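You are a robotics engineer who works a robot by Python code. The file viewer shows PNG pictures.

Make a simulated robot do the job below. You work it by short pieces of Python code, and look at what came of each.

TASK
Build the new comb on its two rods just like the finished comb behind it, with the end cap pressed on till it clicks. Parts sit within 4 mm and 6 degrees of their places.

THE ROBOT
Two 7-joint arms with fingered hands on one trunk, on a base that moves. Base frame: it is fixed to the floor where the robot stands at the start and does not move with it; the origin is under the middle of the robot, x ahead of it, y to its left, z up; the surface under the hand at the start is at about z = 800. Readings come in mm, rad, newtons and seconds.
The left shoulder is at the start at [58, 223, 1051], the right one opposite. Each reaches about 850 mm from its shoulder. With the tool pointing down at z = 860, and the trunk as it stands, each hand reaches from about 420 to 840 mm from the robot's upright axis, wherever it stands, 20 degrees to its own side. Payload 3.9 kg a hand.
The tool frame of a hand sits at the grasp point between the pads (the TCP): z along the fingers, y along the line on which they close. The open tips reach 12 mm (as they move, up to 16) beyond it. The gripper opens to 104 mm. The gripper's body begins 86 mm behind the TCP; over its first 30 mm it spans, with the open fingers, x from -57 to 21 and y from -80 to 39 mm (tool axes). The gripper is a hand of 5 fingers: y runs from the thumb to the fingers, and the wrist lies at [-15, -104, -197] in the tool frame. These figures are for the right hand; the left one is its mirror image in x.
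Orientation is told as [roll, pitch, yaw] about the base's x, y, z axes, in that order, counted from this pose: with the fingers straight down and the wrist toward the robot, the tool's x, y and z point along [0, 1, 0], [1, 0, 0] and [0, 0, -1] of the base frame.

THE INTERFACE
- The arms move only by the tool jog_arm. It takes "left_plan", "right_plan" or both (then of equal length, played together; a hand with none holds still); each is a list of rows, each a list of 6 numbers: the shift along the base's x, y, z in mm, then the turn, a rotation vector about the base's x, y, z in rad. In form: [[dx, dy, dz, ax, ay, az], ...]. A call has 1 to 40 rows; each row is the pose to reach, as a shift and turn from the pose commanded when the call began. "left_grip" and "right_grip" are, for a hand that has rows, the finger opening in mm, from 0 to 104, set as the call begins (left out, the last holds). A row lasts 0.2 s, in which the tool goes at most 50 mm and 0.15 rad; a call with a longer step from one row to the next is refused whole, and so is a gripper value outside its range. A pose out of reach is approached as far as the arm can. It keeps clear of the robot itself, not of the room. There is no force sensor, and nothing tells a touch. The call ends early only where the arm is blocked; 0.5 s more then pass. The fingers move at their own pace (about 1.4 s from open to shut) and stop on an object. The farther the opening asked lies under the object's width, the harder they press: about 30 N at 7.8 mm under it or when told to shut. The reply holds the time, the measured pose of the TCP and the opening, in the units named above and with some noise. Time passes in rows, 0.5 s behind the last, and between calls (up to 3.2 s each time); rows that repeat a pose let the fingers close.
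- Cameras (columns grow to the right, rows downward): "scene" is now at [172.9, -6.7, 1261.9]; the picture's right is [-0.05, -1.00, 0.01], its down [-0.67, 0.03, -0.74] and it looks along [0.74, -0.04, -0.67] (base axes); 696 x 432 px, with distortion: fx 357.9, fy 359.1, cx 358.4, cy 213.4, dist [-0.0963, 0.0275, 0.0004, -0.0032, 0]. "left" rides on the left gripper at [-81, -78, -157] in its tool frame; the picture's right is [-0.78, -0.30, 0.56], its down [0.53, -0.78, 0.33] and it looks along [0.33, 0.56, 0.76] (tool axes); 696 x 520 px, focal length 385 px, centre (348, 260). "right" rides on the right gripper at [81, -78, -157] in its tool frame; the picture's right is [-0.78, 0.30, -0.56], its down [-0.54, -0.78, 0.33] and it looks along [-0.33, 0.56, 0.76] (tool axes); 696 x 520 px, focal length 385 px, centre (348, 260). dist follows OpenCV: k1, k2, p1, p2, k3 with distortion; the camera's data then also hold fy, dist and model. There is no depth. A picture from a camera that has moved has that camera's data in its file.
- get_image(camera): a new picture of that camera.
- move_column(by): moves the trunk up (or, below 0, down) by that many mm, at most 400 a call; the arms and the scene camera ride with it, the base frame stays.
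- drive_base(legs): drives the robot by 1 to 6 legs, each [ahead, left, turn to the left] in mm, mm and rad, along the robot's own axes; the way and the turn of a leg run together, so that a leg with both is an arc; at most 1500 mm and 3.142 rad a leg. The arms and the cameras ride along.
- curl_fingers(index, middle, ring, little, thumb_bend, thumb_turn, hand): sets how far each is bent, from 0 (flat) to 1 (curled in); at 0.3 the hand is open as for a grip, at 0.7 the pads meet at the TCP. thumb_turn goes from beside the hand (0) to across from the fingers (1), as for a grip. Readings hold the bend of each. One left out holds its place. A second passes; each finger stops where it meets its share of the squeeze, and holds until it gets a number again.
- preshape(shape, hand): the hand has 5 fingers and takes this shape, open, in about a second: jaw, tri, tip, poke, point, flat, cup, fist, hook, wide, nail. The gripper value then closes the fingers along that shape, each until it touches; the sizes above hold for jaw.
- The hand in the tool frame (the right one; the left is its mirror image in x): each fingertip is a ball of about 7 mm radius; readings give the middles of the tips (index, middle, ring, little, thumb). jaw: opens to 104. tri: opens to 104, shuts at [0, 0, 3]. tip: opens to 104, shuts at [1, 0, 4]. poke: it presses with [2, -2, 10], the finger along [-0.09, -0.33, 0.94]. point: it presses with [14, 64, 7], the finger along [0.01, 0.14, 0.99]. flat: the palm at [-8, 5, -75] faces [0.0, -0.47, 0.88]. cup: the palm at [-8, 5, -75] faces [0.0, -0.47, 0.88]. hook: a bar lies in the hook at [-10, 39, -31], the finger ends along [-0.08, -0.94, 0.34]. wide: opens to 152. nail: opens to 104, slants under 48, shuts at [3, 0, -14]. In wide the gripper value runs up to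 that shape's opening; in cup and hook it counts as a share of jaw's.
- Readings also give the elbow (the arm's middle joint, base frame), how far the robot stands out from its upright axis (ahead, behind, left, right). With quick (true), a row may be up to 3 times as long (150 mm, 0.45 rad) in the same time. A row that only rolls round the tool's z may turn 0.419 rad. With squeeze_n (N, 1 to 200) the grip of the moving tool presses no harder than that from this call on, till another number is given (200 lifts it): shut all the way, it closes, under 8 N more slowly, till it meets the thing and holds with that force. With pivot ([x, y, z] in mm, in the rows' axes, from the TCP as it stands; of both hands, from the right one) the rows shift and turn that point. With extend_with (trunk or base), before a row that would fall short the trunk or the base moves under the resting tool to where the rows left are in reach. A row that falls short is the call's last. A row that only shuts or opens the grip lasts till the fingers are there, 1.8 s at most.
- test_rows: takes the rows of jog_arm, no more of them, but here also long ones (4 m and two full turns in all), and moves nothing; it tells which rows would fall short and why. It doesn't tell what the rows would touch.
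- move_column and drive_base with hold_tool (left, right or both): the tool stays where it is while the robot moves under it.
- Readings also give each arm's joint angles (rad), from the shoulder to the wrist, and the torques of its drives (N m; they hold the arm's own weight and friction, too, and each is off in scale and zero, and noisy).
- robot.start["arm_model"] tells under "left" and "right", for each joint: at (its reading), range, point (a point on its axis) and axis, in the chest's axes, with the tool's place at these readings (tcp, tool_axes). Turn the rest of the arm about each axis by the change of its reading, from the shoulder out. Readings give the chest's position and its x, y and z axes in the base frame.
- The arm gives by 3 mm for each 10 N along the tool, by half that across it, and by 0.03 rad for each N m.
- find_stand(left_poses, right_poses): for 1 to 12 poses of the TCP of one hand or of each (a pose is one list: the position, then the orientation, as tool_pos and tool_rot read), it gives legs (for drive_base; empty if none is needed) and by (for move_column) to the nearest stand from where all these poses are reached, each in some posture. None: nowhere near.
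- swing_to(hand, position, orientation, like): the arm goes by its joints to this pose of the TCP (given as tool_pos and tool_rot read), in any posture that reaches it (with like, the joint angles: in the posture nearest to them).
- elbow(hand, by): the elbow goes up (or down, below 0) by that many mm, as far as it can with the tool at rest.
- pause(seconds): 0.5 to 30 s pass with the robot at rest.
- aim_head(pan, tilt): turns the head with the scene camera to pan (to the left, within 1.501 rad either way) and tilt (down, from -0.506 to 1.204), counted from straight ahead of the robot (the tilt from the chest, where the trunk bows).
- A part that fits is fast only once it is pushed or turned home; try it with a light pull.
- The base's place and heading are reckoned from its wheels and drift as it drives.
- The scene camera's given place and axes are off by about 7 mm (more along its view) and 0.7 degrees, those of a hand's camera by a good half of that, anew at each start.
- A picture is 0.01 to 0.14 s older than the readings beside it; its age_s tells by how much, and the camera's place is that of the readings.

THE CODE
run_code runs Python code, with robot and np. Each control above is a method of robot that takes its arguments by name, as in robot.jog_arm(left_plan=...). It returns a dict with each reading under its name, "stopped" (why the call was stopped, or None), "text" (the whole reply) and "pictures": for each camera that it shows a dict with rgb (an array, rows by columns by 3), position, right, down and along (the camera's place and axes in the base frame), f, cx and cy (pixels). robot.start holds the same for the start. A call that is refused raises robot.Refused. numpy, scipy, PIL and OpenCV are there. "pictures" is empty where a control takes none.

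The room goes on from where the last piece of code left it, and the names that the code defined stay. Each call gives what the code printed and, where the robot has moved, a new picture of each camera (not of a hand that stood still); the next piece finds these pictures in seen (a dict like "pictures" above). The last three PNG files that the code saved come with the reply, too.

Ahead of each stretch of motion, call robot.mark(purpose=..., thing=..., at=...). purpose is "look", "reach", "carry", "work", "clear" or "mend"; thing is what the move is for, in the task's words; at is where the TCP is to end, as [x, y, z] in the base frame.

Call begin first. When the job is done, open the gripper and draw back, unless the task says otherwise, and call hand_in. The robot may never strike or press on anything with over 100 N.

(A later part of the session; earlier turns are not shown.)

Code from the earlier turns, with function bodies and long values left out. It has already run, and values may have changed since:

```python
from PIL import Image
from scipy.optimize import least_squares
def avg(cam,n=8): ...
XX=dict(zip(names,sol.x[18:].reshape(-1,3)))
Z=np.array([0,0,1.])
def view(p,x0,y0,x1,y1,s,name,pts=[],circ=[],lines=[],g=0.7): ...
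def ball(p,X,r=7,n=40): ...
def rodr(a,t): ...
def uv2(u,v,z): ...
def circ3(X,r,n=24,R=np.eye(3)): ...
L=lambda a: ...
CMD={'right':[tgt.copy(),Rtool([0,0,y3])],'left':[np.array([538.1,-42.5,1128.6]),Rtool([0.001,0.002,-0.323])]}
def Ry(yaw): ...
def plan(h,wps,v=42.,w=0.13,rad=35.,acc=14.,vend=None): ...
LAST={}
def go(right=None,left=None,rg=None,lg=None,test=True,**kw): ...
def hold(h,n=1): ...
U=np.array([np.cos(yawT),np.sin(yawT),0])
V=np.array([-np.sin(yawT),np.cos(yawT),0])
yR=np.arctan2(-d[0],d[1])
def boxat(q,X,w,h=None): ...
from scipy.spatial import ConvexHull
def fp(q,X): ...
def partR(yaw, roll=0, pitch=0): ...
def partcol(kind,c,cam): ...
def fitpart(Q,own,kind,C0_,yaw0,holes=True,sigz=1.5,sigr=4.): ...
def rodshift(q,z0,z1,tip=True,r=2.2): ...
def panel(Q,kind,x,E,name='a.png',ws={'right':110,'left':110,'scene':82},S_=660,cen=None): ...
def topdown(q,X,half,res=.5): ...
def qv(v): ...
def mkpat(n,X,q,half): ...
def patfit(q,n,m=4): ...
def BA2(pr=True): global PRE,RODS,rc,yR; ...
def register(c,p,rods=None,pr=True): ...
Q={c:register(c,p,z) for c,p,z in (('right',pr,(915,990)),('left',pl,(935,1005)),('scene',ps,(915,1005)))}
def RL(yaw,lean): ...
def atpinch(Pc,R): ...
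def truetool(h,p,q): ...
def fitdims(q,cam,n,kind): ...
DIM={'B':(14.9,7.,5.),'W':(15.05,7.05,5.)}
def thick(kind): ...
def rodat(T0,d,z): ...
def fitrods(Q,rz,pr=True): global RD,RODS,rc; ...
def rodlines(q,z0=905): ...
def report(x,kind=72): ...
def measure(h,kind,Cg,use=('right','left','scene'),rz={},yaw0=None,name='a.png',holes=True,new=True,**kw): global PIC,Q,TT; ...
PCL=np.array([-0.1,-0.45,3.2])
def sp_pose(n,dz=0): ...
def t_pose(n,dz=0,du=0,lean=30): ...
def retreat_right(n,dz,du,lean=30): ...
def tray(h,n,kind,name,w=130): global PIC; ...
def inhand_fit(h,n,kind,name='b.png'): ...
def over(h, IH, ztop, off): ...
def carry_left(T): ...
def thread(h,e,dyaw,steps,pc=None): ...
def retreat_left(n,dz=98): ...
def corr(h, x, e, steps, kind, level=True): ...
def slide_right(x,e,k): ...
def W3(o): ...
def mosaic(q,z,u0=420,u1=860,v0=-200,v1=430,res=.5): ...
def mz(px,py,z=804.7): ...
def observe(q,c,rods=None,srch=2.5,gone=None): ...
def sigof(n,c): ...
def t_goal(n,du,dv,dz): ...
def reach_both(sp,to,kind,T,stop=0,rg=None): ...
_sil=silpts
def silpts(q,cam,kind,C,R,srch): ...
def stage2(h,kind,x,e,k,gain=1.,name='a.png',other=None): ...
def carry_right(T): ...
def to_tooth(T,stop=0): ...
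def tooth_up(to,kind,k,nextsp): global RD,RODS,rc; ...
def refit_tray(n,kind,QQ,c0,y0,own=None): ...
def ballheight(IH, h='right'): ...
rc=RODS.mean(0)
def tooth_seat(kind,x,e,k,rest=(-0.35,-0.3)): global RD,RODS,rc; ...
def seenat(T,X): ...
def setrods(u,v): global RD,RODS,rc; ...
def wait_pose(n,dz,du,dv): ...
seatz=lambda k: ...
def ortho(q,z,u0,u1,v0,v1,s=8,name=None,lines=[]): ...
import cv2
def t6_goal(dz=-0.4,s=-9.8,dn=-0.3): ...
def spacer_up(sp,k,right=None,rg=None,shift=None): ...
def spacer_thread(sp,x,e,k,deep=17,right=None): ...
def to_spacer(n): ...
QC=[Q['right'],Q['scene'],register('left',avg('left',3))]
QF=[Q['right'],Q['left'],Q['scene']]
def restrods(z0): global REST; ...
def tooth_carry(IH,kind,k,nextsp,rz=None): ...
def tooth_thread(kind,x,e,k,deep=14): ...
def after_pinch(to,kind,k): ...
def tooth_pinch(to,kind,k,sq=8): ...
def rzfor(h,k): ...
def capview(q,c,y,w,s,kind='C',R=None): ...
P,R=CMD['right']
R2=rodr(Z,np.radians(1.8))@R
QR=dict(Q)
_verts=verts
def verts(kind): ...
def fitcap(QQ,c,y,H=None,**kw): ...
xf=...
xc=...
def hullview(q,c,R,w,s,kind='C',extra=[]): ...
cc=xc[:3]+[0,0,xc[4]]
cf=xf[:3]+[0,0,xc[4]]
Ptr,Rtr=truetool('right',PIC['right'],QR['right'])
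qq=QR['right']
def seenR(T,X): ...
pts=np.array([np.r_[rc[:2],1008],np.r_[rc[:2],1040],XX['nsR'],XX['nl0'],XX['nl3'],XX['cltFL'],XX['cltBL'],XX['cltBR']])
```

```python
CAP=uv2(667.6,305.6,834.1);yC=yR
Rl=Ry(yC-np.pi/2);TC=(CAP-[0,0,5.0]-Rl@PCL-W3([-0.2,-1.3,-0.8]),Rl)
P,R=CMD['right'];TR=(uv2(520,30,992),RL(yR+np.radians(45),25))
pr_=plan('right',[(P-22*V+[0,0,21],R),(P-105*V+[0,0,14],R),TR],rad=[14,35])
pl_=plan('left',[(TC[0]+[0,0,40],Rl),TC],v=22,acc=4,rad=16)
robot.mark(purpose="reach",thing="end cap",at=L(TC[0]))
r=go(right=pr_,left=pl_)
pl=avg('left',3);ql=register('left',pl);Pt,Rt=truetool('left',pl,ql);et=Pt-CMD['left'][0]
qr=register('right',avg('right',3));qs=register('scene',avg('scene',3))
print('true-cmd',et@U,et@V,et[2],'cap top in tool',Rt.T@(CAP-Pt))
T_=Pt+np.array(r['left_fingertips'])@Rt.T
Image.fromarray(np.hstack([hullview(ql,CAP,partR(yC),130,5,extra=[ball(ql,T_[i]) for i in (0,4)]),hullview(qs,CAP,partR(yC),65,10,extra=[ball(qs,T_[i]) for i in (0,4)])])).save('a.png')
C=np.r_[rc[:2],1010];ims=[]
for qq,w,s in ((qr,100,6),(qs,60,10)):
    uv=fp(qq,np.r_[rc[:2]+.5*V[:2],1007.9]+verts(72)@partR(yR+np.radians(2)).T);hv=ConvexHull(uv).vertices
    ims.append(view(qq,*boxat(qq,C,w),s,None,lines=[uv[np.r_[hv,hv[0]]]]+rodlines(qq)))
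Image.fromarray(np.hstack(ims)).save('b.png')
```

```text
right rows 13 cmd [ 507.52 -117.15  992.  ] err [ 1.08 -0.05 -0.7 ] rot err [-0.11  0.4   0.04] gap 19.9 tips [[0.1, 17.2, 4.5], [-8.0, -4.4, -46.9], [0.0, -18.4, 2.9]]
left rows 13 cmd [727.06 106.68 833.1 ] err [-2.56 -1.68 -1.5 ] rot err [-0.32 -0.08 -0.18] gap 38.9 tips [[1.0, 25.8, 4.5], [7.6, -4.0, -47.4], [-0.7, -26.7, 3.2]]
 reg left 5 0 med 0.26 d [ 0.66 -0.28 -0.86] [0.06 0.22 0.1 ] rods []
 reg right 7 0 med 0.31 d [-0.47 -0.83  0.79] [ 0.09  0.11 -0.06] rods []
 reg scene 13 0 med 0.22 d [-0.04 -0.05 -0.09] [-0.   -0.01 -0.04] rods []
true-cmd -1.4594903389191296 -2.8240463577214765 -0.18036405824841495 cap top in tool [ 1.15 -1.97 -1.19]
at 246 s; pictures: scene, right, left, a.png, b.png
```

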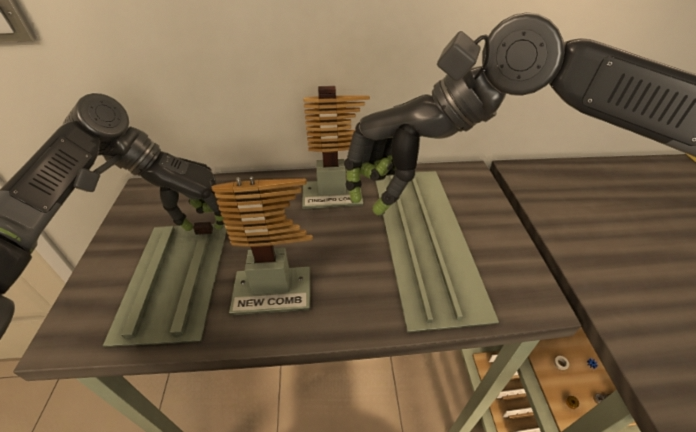

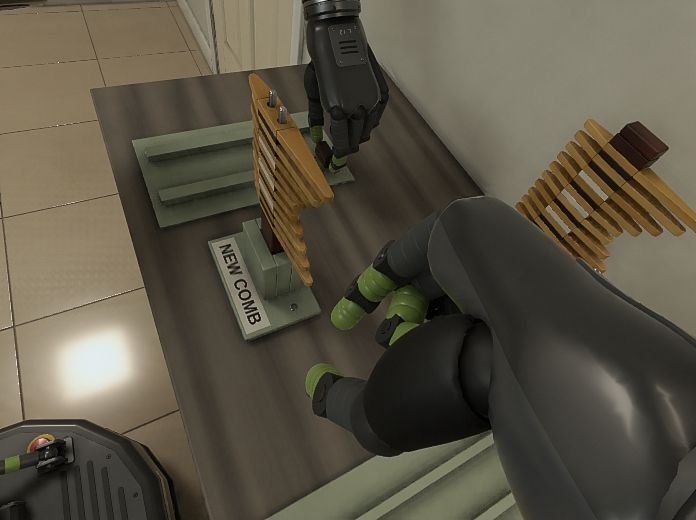

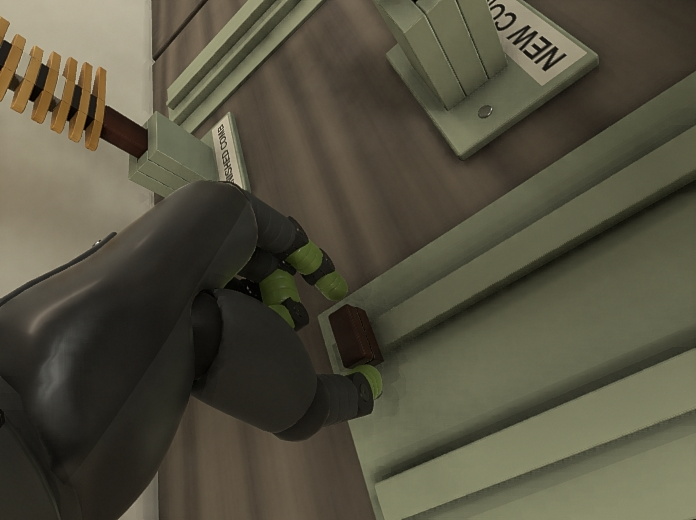

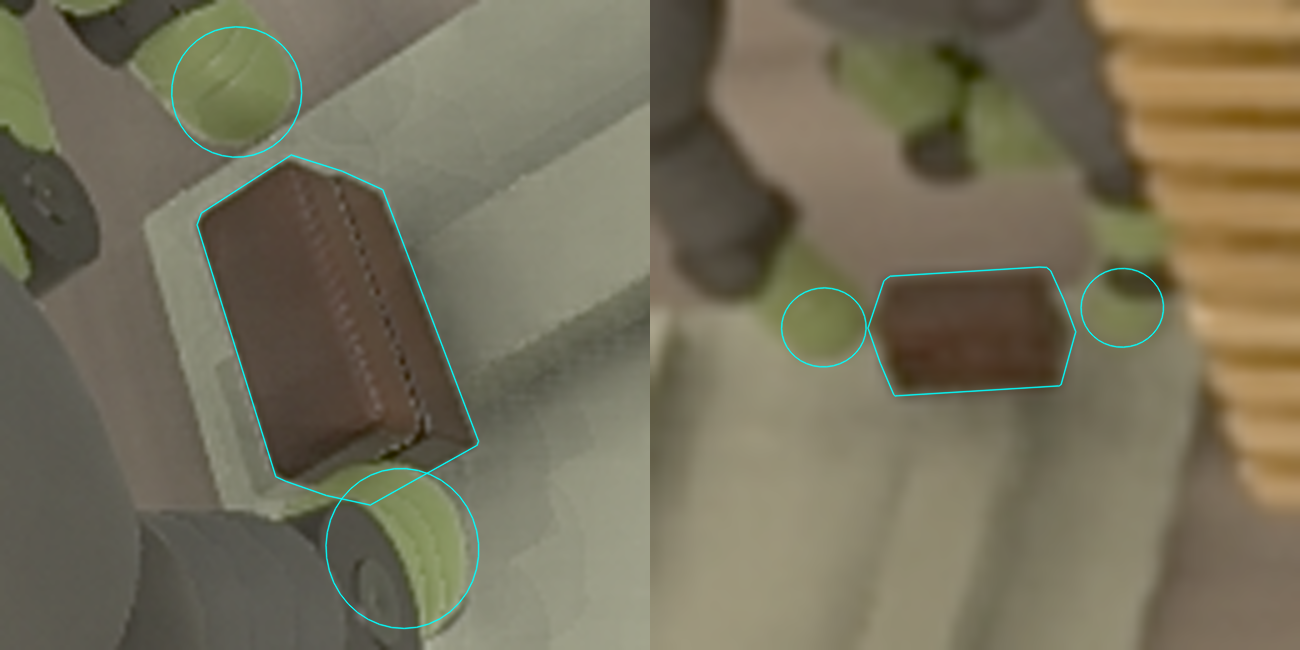

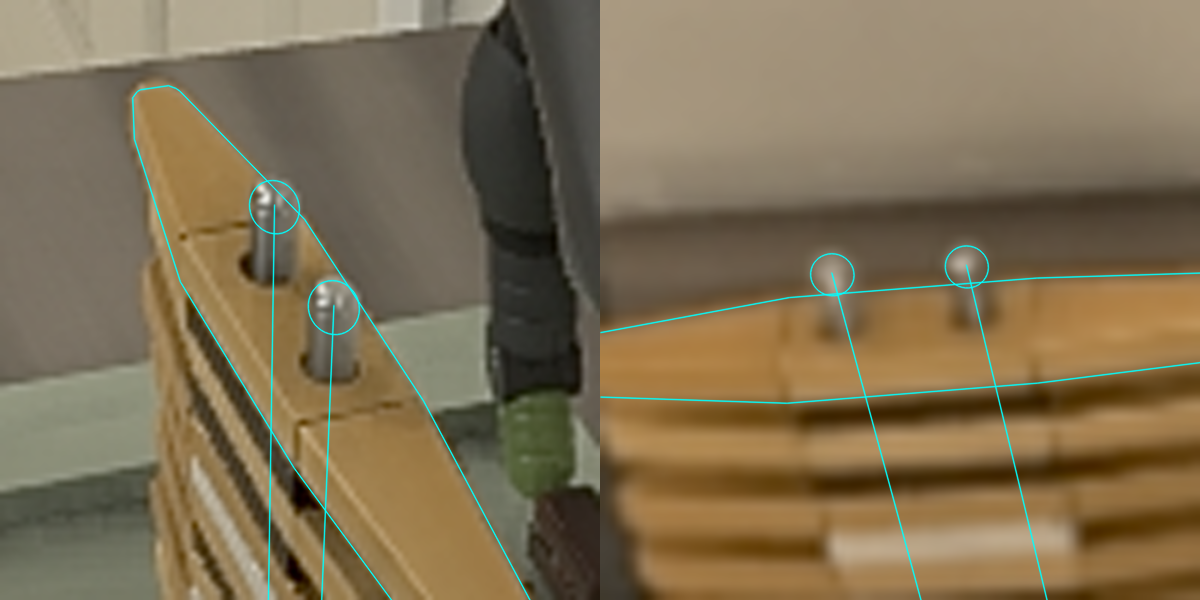

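```python
P,R=CMD['left']
r=go(left=[(P+0.8*U+1.0*V-[0,0,0.2],R)],lg=0,squeeze_n=10,test=False)
def capfit(Cg,yaw,use=('left','scene','right'),name='a.png',sigz=1.5,sigr=3.,new=True):
    global Q,PIC,TT
    if new:PIC={c:avg(c,3) for c in use}
    Q={c:register(c,PIC[c],None) for c in use}
    x,E=fitpart(Q,None,'C',Cg,yaw,holes=False,sigz=sigz,sigr=sigr);e=report(x,'C')
    Pt,Rt=TT=truetool('left',PIC['left'],Q['left']);et=Pt-CMD['left'][0]
    print(' tool true-cmd uvz',np.array([et@U,et@V,et[2]]),'cap in tool',Rt.T@(x[:3]-Pt),{c:len(E[c][0]) for c in E})
    R=partR(*x[3:6]);ims=[]
    for c,q in Q.items():
        uv=fp(q,x[:3]+verts('C')@R.T);hv=ConvexHull(uv).vertices;w={'left':130,'scene':65,'right':100}[c];b=x[:3]-DIM['C'][2]*R[:,2]
        ls=[uv[np.r_[hv,hv[0]]]]+[fp(q,np.vstack([circ3(b+s*8*R[:,0],3,24,R)]*2)[:25]) for s in (1,-1)]+rodlines(q)
        im=view(q,*boxat(q,x[:3]-[0,0,14],w),650/w,None,lines=ls,pts=E[c][2][::2],g=.55);ims.append(cv2.resize(im,(650,650)))
    Image.fromarray(np.hstack(ims)).save(name)
    return x,e
x,e=capfit(CAP,yC,sigz=.3,sigr=1.5)
Pt,Rt=TT;IHC=(Rt.T@(x[:3]-Pt),Rt.T@partR(*x[3:6]));print(IHC,(x[:3]-CAP)@U,(x[:3]-CAP)@V)
```

```text
left rows 1 cmd [728.11 107.41 832.9 ] err [-2.51 -2.51 -1.8 ] rot err [-0.32 -0.08 -0.07] gap 28.0 tips [[-0.5, 21.0, 4.1], [7.6, -4.0, -47.4], [-0.3, -22.0, 3.0]]
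 reg left 5 0 med 0.17 d [ 0.13 -0.29 -1.31] [-0.01  0.07 -0.06] rods []
 reg scene 13 0 med 0.22 d [-0.03 -0.06 -0.08] [-0.   -0.01 -0.04] rods []
 reg right 7 0 med 0.21 d [-0.49 -0.78  0.77] [ 0.08  0.12 -0.02] rods []
 part: underside off u 119.98 v 128.95 z 816.0, top z 833.8, yaw 0.55 roll 0.1 pitch -0.9 grow [-0.22 -0.01 -0.14]
 tool true-cmd uvz [-1.14 -2.49 -0.67] cap in tool [ 0.11  0.19 -1.59] {'left': 79, 'scene': 26, 'right': 24}
(array([ 0.11,  0.19, -1.59]), array([[-0.01, -1.  ,  0.  ],
       [-1.  ,  0.01,  0.02],
       [-0.02, -0.  , -1.  ]])) 0.061816392350254136 -0.8245548143877274
at 246 s; pictures: scene, left, a.png
```

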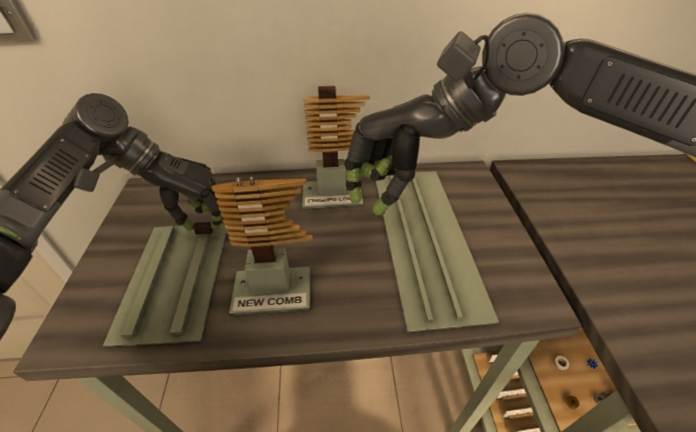

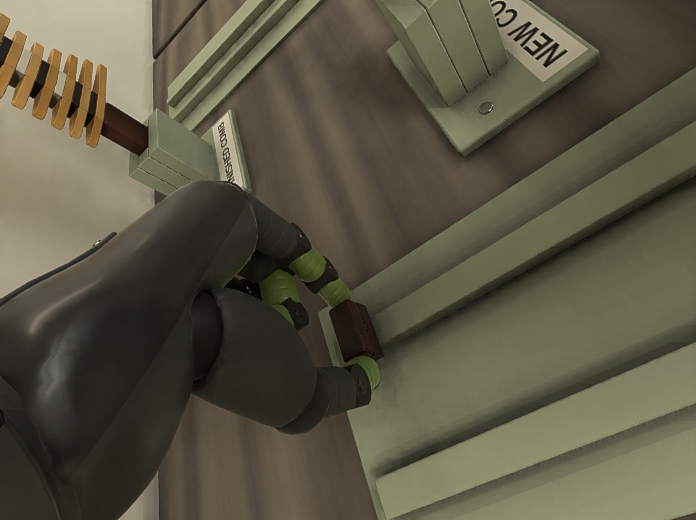

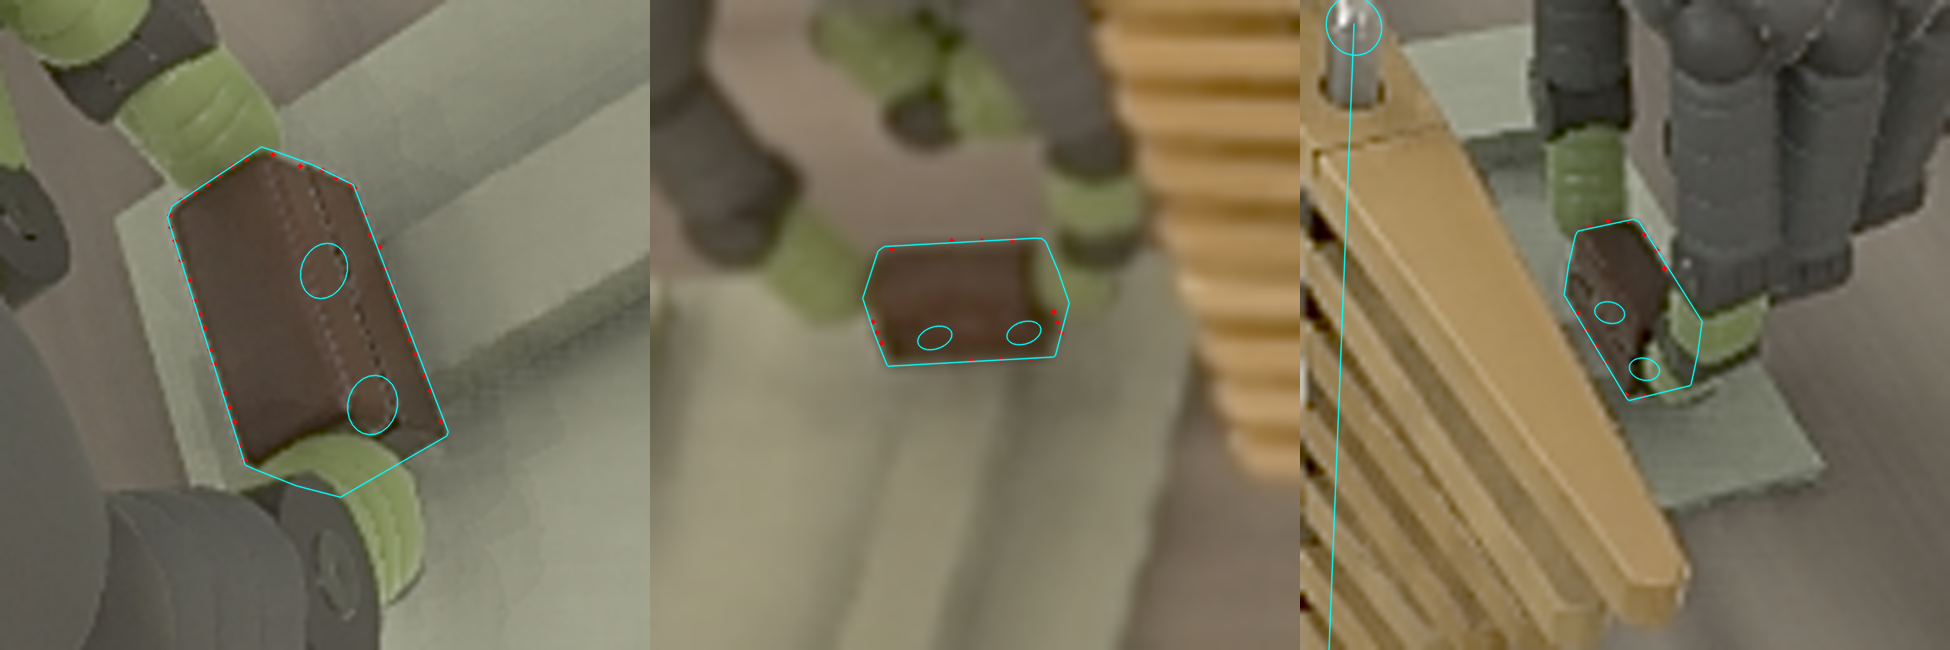

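```python
IHC=(IHC[0],TT[1].T@partR(x[3]));setrods(-0.3,0.0)
T=over('left',IHC,1021+17.8,np.array([0.0,-1.2,-1.1]))
robot.mark(purpose="carry",thing="end cap",at=L(T[0]-[0,0,12]))
r=go(left=carry_left(T))
x,e=capfit(np.r_[rc[:2],1038.8],yR)
```

```text
left rows 11 cmd [ 575.07   16.78 1038.31] err [ 0.93 -1.98 -1.41] rot err [-0.07 -0.17  0.  ] gap 25.8 tips [[0.0, 18.2, 4.0], [8.5, -2.8, -59.2], [0.1, -20.7, 3.6]]
 reg left 7 0 med 0.26 d [ 0.85 -0.04  1.04] [ 0.02  0.08 -0.05] rods []
 reg scene 13 0 med 0.14 d [-0.02 -0.05 -0.02] [-0.01 -0.   -0.02] rods []
 reg right 8 0 med 0.21 d [-0.4  -1.15  0.64] [0.01 0.11 0.03] rods []
 part: underside off u 1.01 v 0.84 z 1021.6, top z 1039.4, yaw -0.49 roll 0.8 pitch -0.4 grow [-0.21 -0.01 -0.14]
 tool true-cmd uvz [ 0.96 -0.87 -0.66] cap in tool [ 0.38 -0.21 -1.77] {'left': 59, 'scene': 30, 'right': 24}
at 250 s; pictures: scene, left, a.png
```

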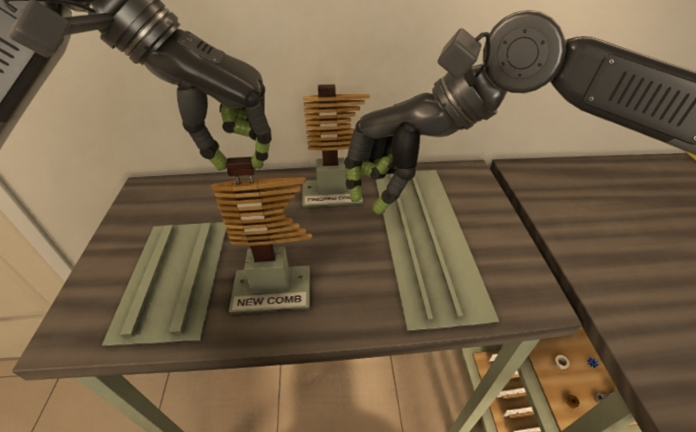

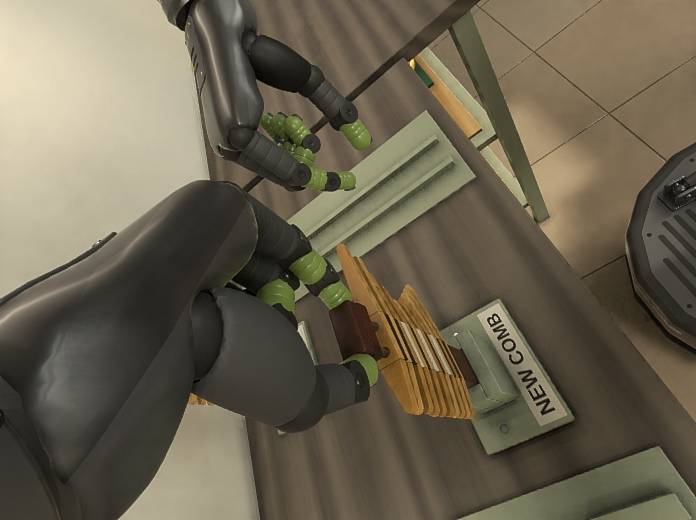

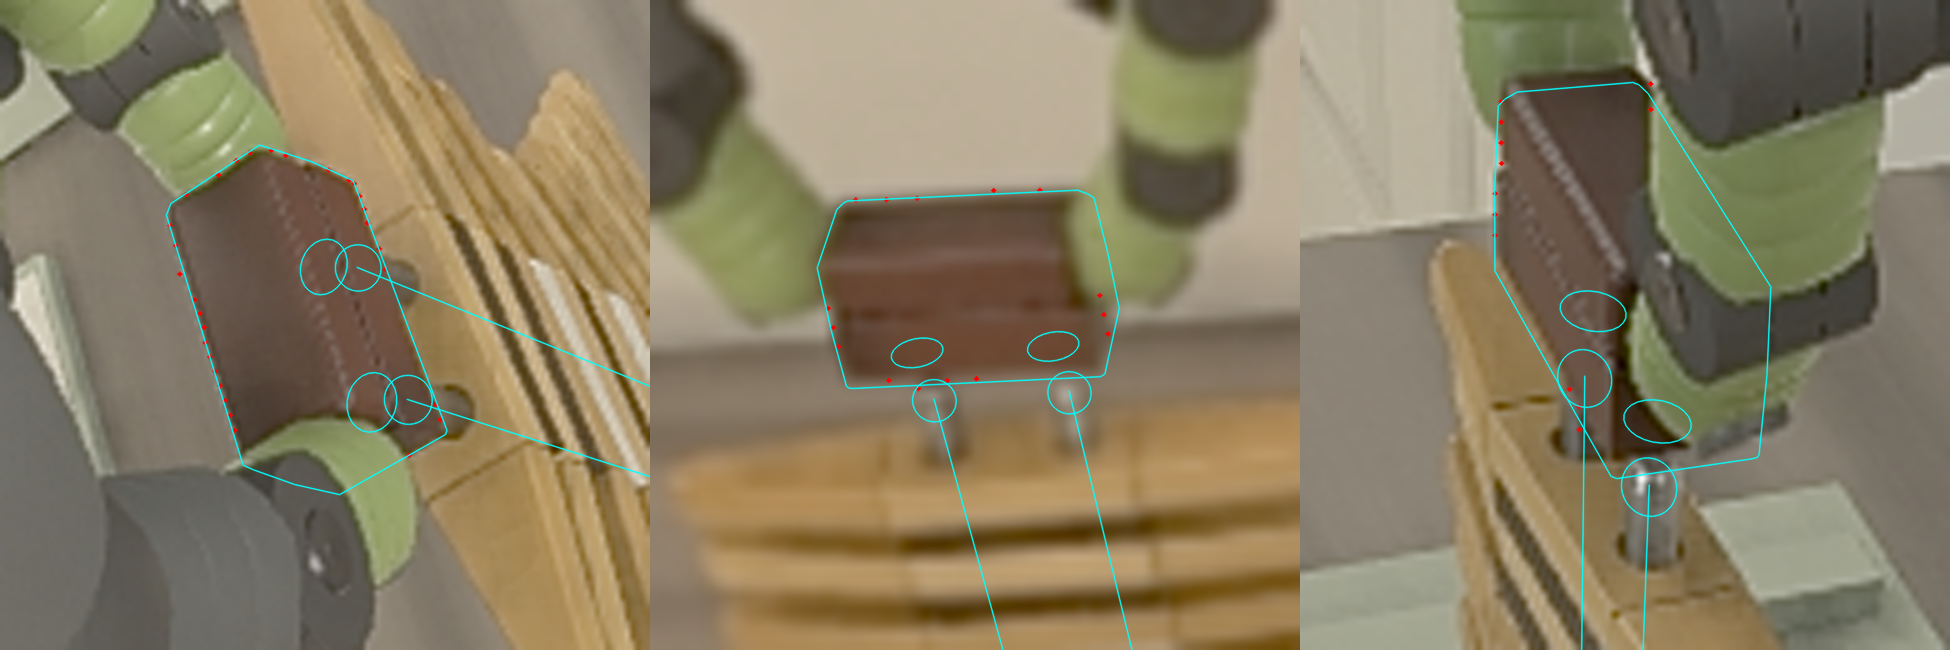

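```python
_pc=partcol
def partcol(kind,c,cam):
    if kind!='C':return _pc(kind,c,cam)
    s=c.sum(-1)+1e-6
    return ((c[...,0]-c[...,1])/s>(0.045 if cam!='scene' else 0.085))&(s<(215 if cam!='scene' else 230))
q=Q['right']
for uv in ([285,75],[278,80],[272,92],[290,88],[300,70],[270,60],[262,110],[300,120]):print(uv,q['rgb'][uv[1],uv[0]])
x,e=capfit(x[:3]+[0,0,.8],yR,new=False)
view(Q['right'],245,35,335,135,10,'b.png',g=.55);
```

```text
[285, 75] [30 31 17]
[278, 80] [11  5  0]
[272, 92] [52 33 23]
[290, 88] [31 30 26]
[300, 70] [57 67 29]
[270, 60] [34 24 19]
[262, 110] [122  93  50]
[300, 120] [111 115  91]
 reg left 7 0 med 0.26 d [ 0.85 -0.04  1.04] [ 0.02  0.08 -0.05] rods []
 reg scene 13 0 med 0.14 d [-0.02 -0.05 -0.02] [-0.01 -0.   -0.02] rods []
 reg right 8 0 med 0.21 d [-0.4  -1.15  0.64] [0.01 0.11 0.03] rods []
 part: underside off u 0.73 v 1.42 z 1022.6, top z 1040.4, yaw -2.22 roll 2.0 pitch -0.6 grow [-0.3  -0.13 -0.07]
 tool true-cmd uvz [ 0.96 -0.87 -0.66] cap in tool [ 0.5  -0.69 -2.78] {'left': 38, 'scene': 27, 'right': 33}
at 250 s; pictures: a.png, b.png
```

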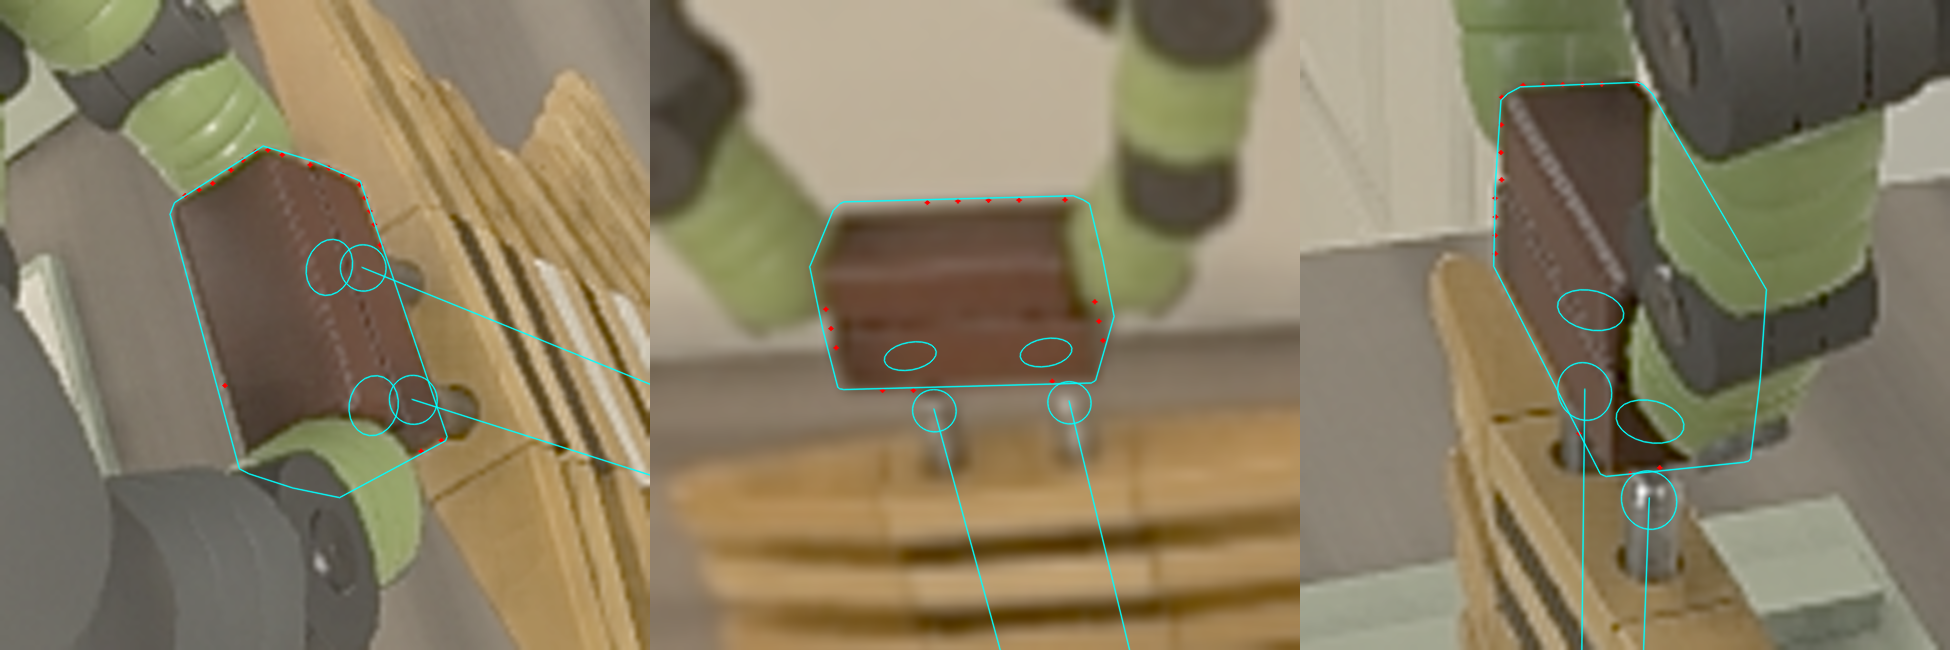

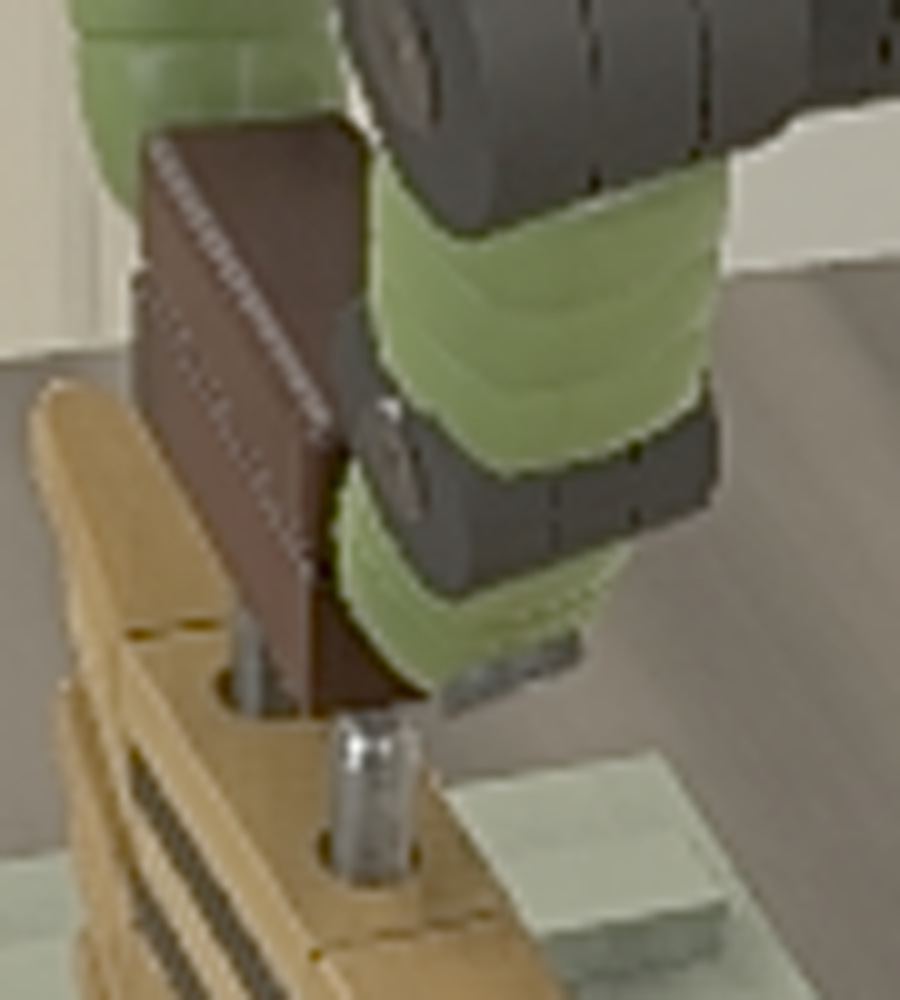

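```python
def partcol(kind,c,cam):
    if kind!='C':return _pc(kind,c,cam)
    s=c.sum(-1)+1e-6
    return ((c[...,0]-c[...,1])/s>{'right':.05,'left':.1,'scene':.1}[cam])&(s<(215 if cam=='right' else 230))
x,e=capfit(x[:3],yR,new=False,sigr=2)
print(fp(Q['right'],x[:3]+partR(*x[3:6])@np.array([-14.9,6.9,-17.7])),'seen',245+306/10-.5,35+717/10-.5)
```

```text
reg left 7 0 med 0.26 d [ 0.85 -0.04  1.04] [ 0.02  0.08 -0.05] rods []
 reg scene 13 0 med 0.14 d [-0.02 -0.05 -0.02] [-0.01 -0.   -0.02] rods []
 reg right 8 0 med 0.21 d [-0.4  -1.15  0.64] [0.01 0.11 0.03] rods []
 part: underside off u 0.73 v 1.32 z 1022.5, top z 1040.3, yaw -1.14 roll -0.2 pitch 0.2 grow [-0.23 -0.1  -0.31]
 tool true-cmd uvz [ 0.96 -0.87 -0.66] cap in tool [-0.19 -0.86 -2.7 ] {'left': 61, 'scene': 31, 'right': 30}
[[274.56 107.5 ]] seen 275.1 106.2
at 250 s; pictures: a.png
```

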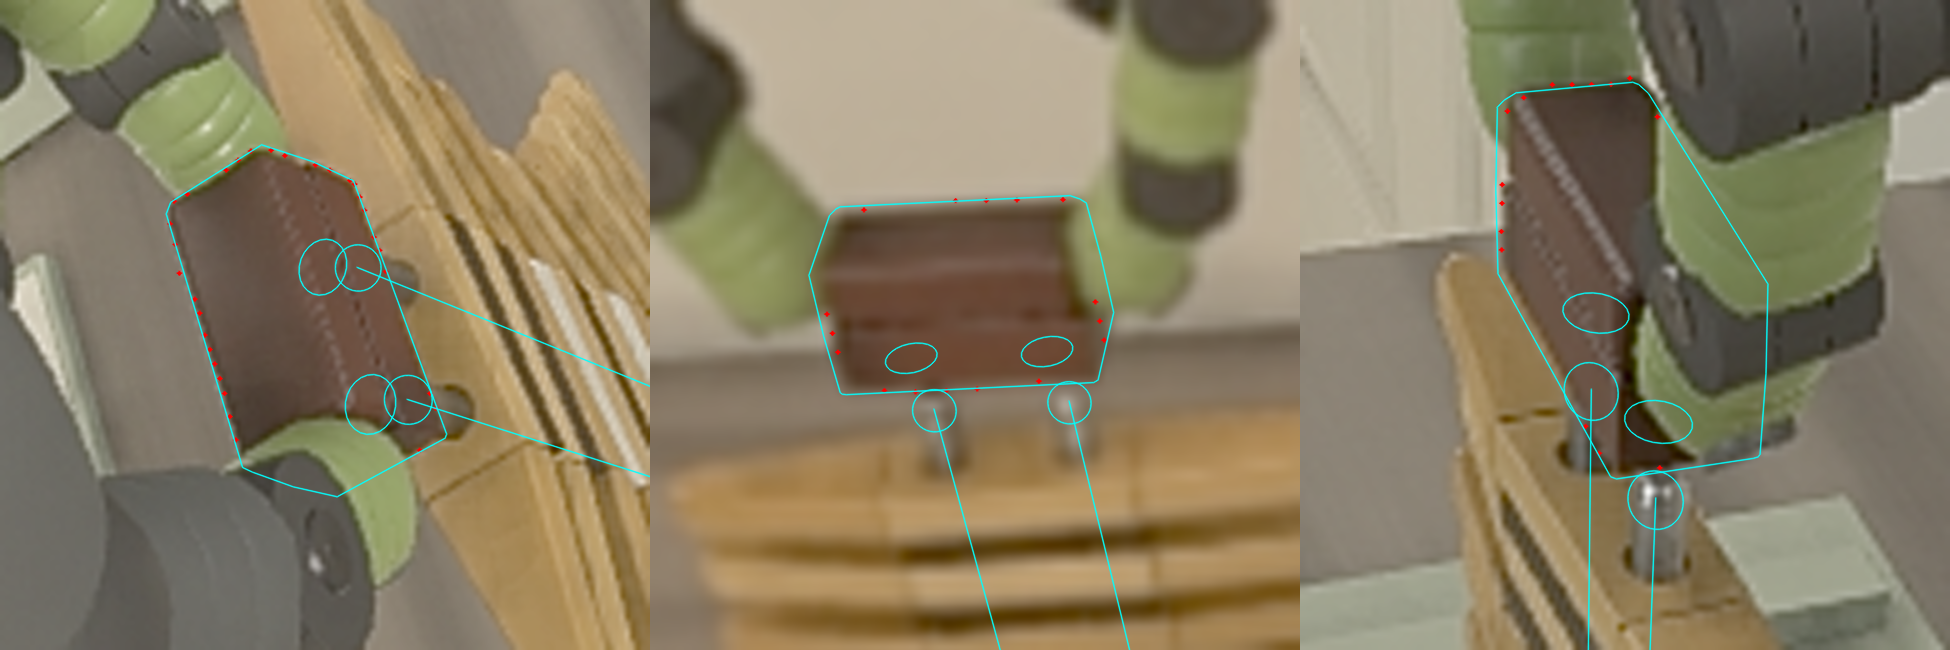

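```python
xx=x.copy();xx[4:6]=0;xx[3]=yR-np.radians(0.8)
go(left=corr('left',xx,0.5*U+0.9*V,(1.2,2.5,3.0),'C'),test=False)
x,e=capfit(np.r_[rc[:2],1037.0],yR,sigr=2)
```

```text
left rows 3 cmd [ 574.33   16.04 1035.31] err [-0.83 -1.14 -1.11] rot err [-0.05 -0.12 -0.28] gap 25.8 tips [[0.0, 18.2, 4.0], [8.5, -2.8, -59.2], [0.1, -20.7, 3.6]]
 reg left 7 0 med 0.21 d [ 0.08 -0.52  1.09] [ 0.09 -0.09 -0.18] rods []
 reg scene 13 0 med 0.16 d [-0.04 -0.05 -0.03] [-0.01 -0.01 -0.02] rods []
 reg right 8 0 med 0.19 d [-0.41 -1.1   0.65] [0.01 0.12 0.03] rods []
 part: underside off u -0.28 v 0.80 z 1018.8, top z 1036.5, yaw -2.61 roll 0.8 pitch 0.6 grow [-0.78 -0.09 -0.1 ]
 tool true-cmd uvz [ 0.56 -0.36 -1.9 ] cap in tool [ 0.03 -0.84 -3.15] {'left': 35, 'scene': 27, 'right': 31}
at 251 s; pictures: scene, left, a.png
```

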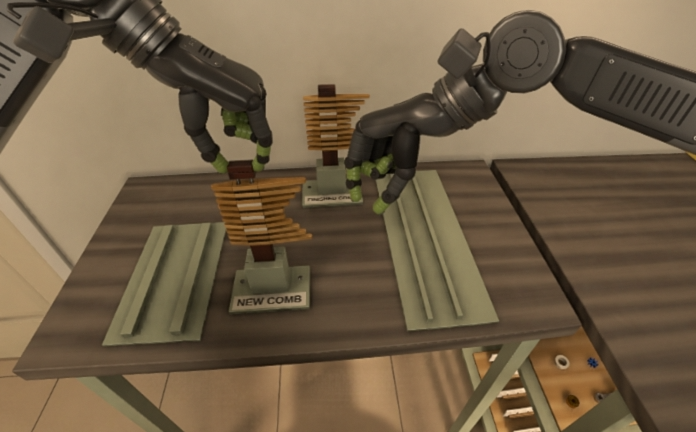

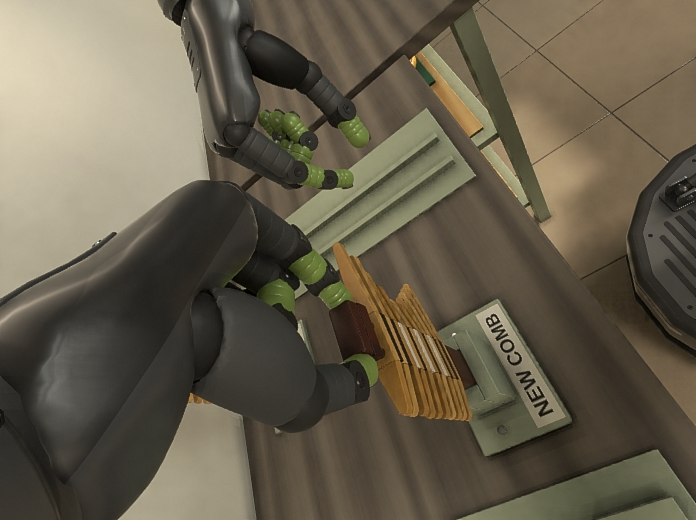

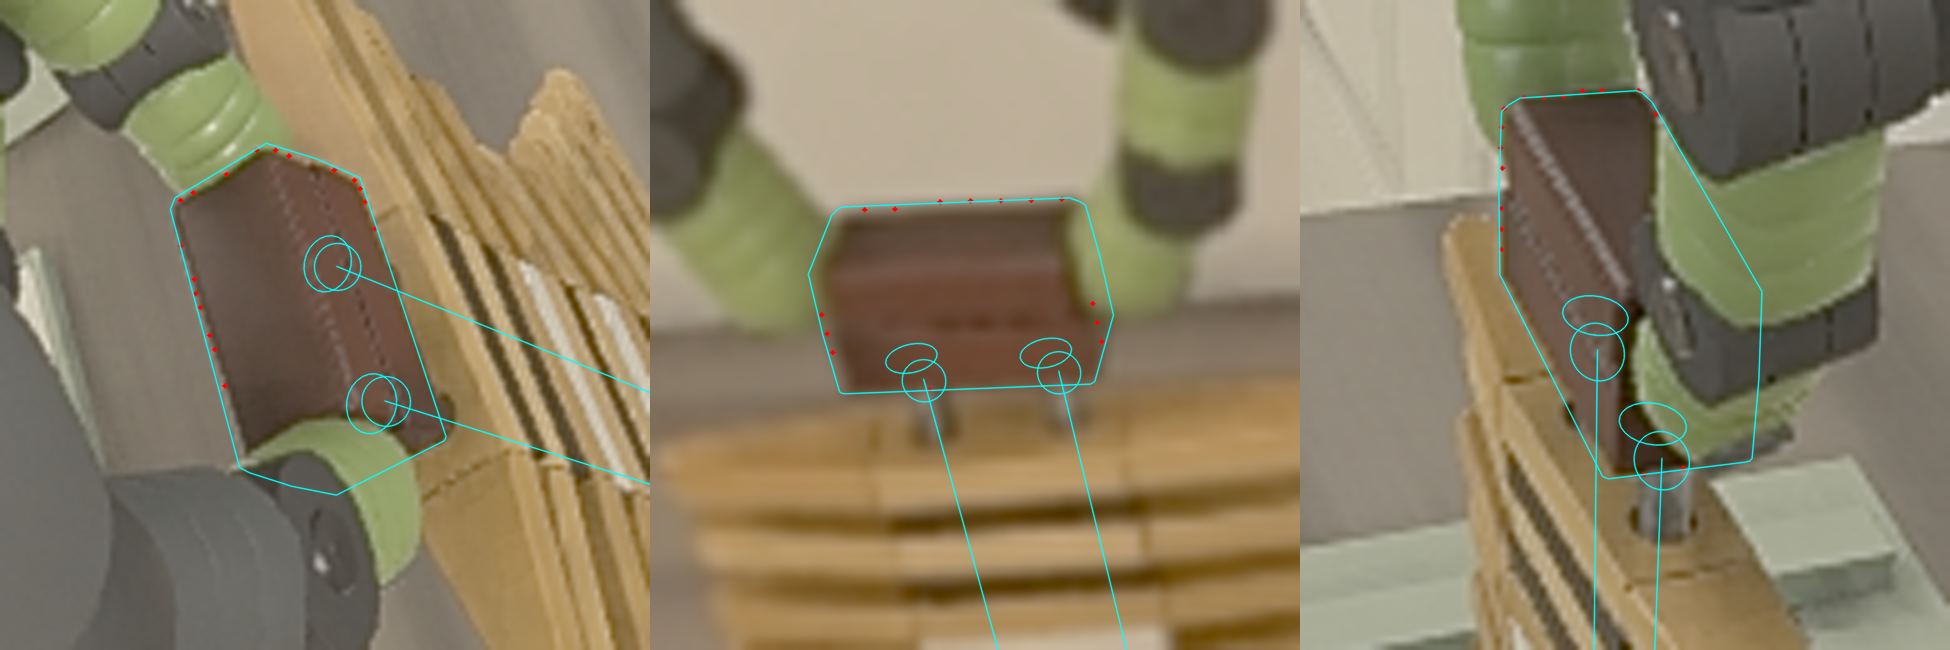

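```python
P,R=CMD['left'];P=P-0.15*V
robot.mark(purpose="work",thing="set the end cap on the rods",at=L(P-[0,0,7.5]))
go(left=[(P-[0,0,d],R) for d in (0.8,2,3.5,5.5,7.5)],test=False)
x,e=capfit(np.r_[rc[:2],1029.5],yR,sigr=1.5)
print(LAST['r']['left_joint_torques'] if 'left_joint_torques' in LAST['r'] else [k for k in LAST['r']])
```

```text
left rows 5 cmd [ 574.29   15.9  1027.81] err [ 0.21 -1.3  -2.31] rot err [-0.05 -0.12 -0.28] gap 25.6 tips [[-0.4, 19.5, 4.3], [8.5, -2.8, -59.2], [-0.7, -21.0, 3.0]]
 reg left 7 0 med 0.36 d [ 0.62 -0.08  0.23] [ 0.02  0.06 -0.3 ] rods []
 reg scene 12 0 med 0.21 d [-0.04 -0.06 -0.02] [-0.01 -0.01 -0.02] rods []
 reg right 7 0 med 0.22 d [-0.39 -1.15  0.68] [0.01 0.11 0.02] rods []
 part: underside off u -2.20 v 0.54 z 1010.7, top z 1028.3, yaw 5.78 roll 3.8 pitch -6.8 grow [ 0.05  0.21 -0.11]
 tool true-cmd uvz [ 0.22 -1.25 -1.9 ] cap in tool [-0.41  0.53 -2.41] {'left': 75, 'scene': 24, 'right': 39}
['stopped', 'text', 'time_s', 'left_tool_pos', 'left_tool_rot', 'left_finger_gap', 'left_shape', 'left_bend', 'left_fingertips', 'left_joint angles', 'left_joint torques', 'left_elbow', 'right_tool_pos', 'right_tool_rot', 'right_finger_gap', 'right_shape', 'right_bend', 'right_fingertips', 'right_joint angles', 'right_joint torques', 'right_elbow', "left joints allow a turn about the tool's z of", 'trunk travel left (down, up)', 'robot x, y, heading', 'stands out', 'chest position', 'chest axes', 'head pan, tilt', 'pictures']
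at 252 s; pictures: scene, left, a.png
```

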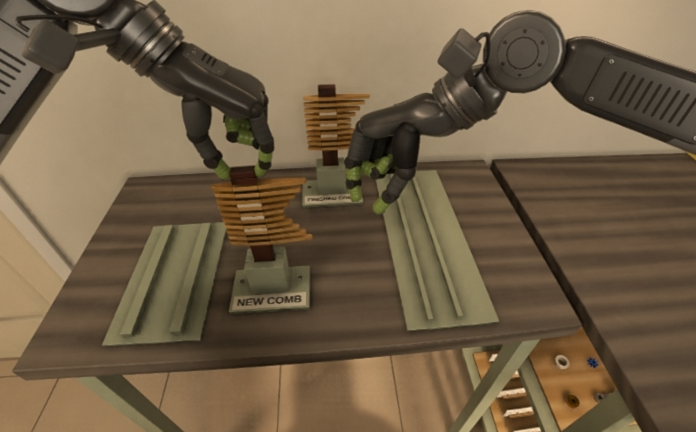

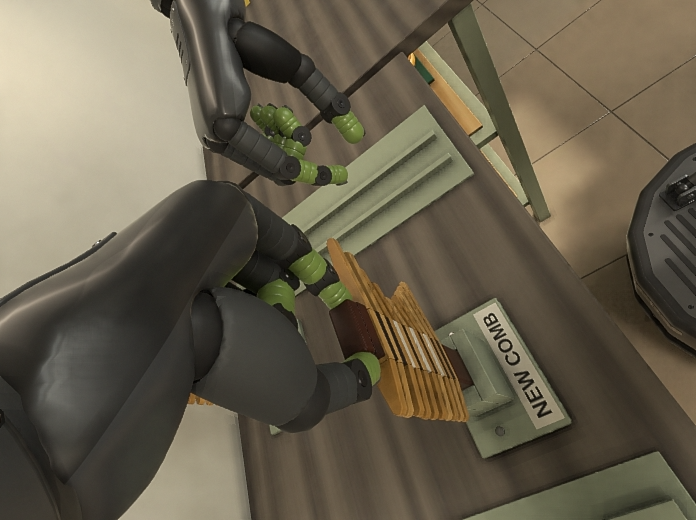

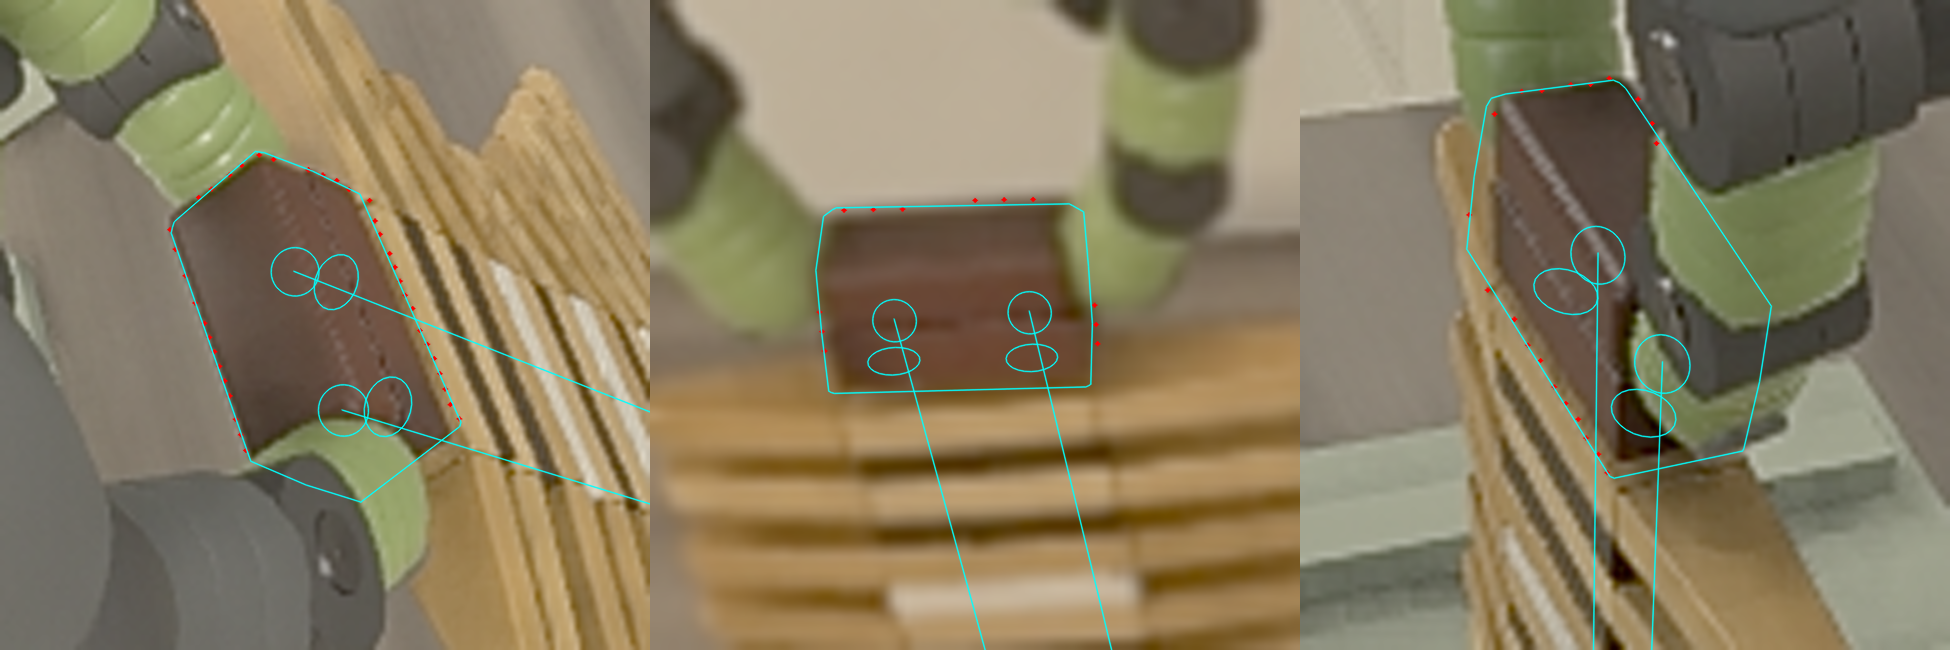

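```python
def capzoom(name,zc=1008.0,n=3):
    global Q,PIC,TT
    PIC={c:avg(c,n) for c in ('left','scene','right')};Q={c:register(c,PIC[c],pr=False) for c in PIC}
    Pt,Rt=TT=truetool('left',PIC['left'],Q['left']);et=Pt-CMD['left'][0];print(' tool true z %.1f true-cmd'%Pt[2],np.array([et@U,et@V,et[2]]))
    ims=[];R=partR(yR);c=np.r_[rc[:2],zc+17.8]
    for cam,w in (('left',100),('scene',55),('right',72)):
        q=Q[cam];uv=fp(q,c+verts('C')@R.T);hv=ConvexHull(uv).vertices
        im=view(q,*boxat(q,c-[0,0,14],w),660/w,None,lines=[uv[np.r_[hv,hv[0]]]],g=.55);ims.append(cv2.resize(im,(660,660)))
    Image.fromarray(np.hstack(ims)).save(name)
capzoom('a.png');tq0=np.array(LAST['r']['left_joint torques']);print(tq0,LAST['r']['left_joint angles'])
P0,R0=CMD['left'][0].copy(),CMD['left'][1]
robot.mark(purpose="work",thing="press the end cap home",at=L(P0-[0,0,3.6]))
r=go(left=[(P0-[0,0,d],R0) for d in (0.5,1.5,3,4.5,6,7.5,9,10)],lg=0,squeeze_n=22,test=False)
print(np.array(r['left_joint torques'])-tq0);capzoom('b.png')
```

```text
tool true z 1025.9 true-cmd [ 0.22 -1.25 -1.89]
[16.18 -0.15  6.36 -1.57  0.57  0.76  0.29] [1.688, 0.595, -0.902, 1.497, 1.85, -1.66, -0.541]
left rows 8 cmd [ 574.29   15.9  1017.81] err [-0.69  0.    5.59] rot err [  -0.17   -0.88 -106.39] gap 20.4 tips [[-0.3, 13.6, 3.0], [8.6, -3.2, -57.7], [0.1, -17.6, 2.3]]
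[-4.81 -0.49 -3.74 -0.36 -0.62 -1.   -0.19]
 tool true z 1021.5 true-cmd [-0.13 -1.2   3.72]
at 254 s; pictures: scene, left, a.png, b.png
```

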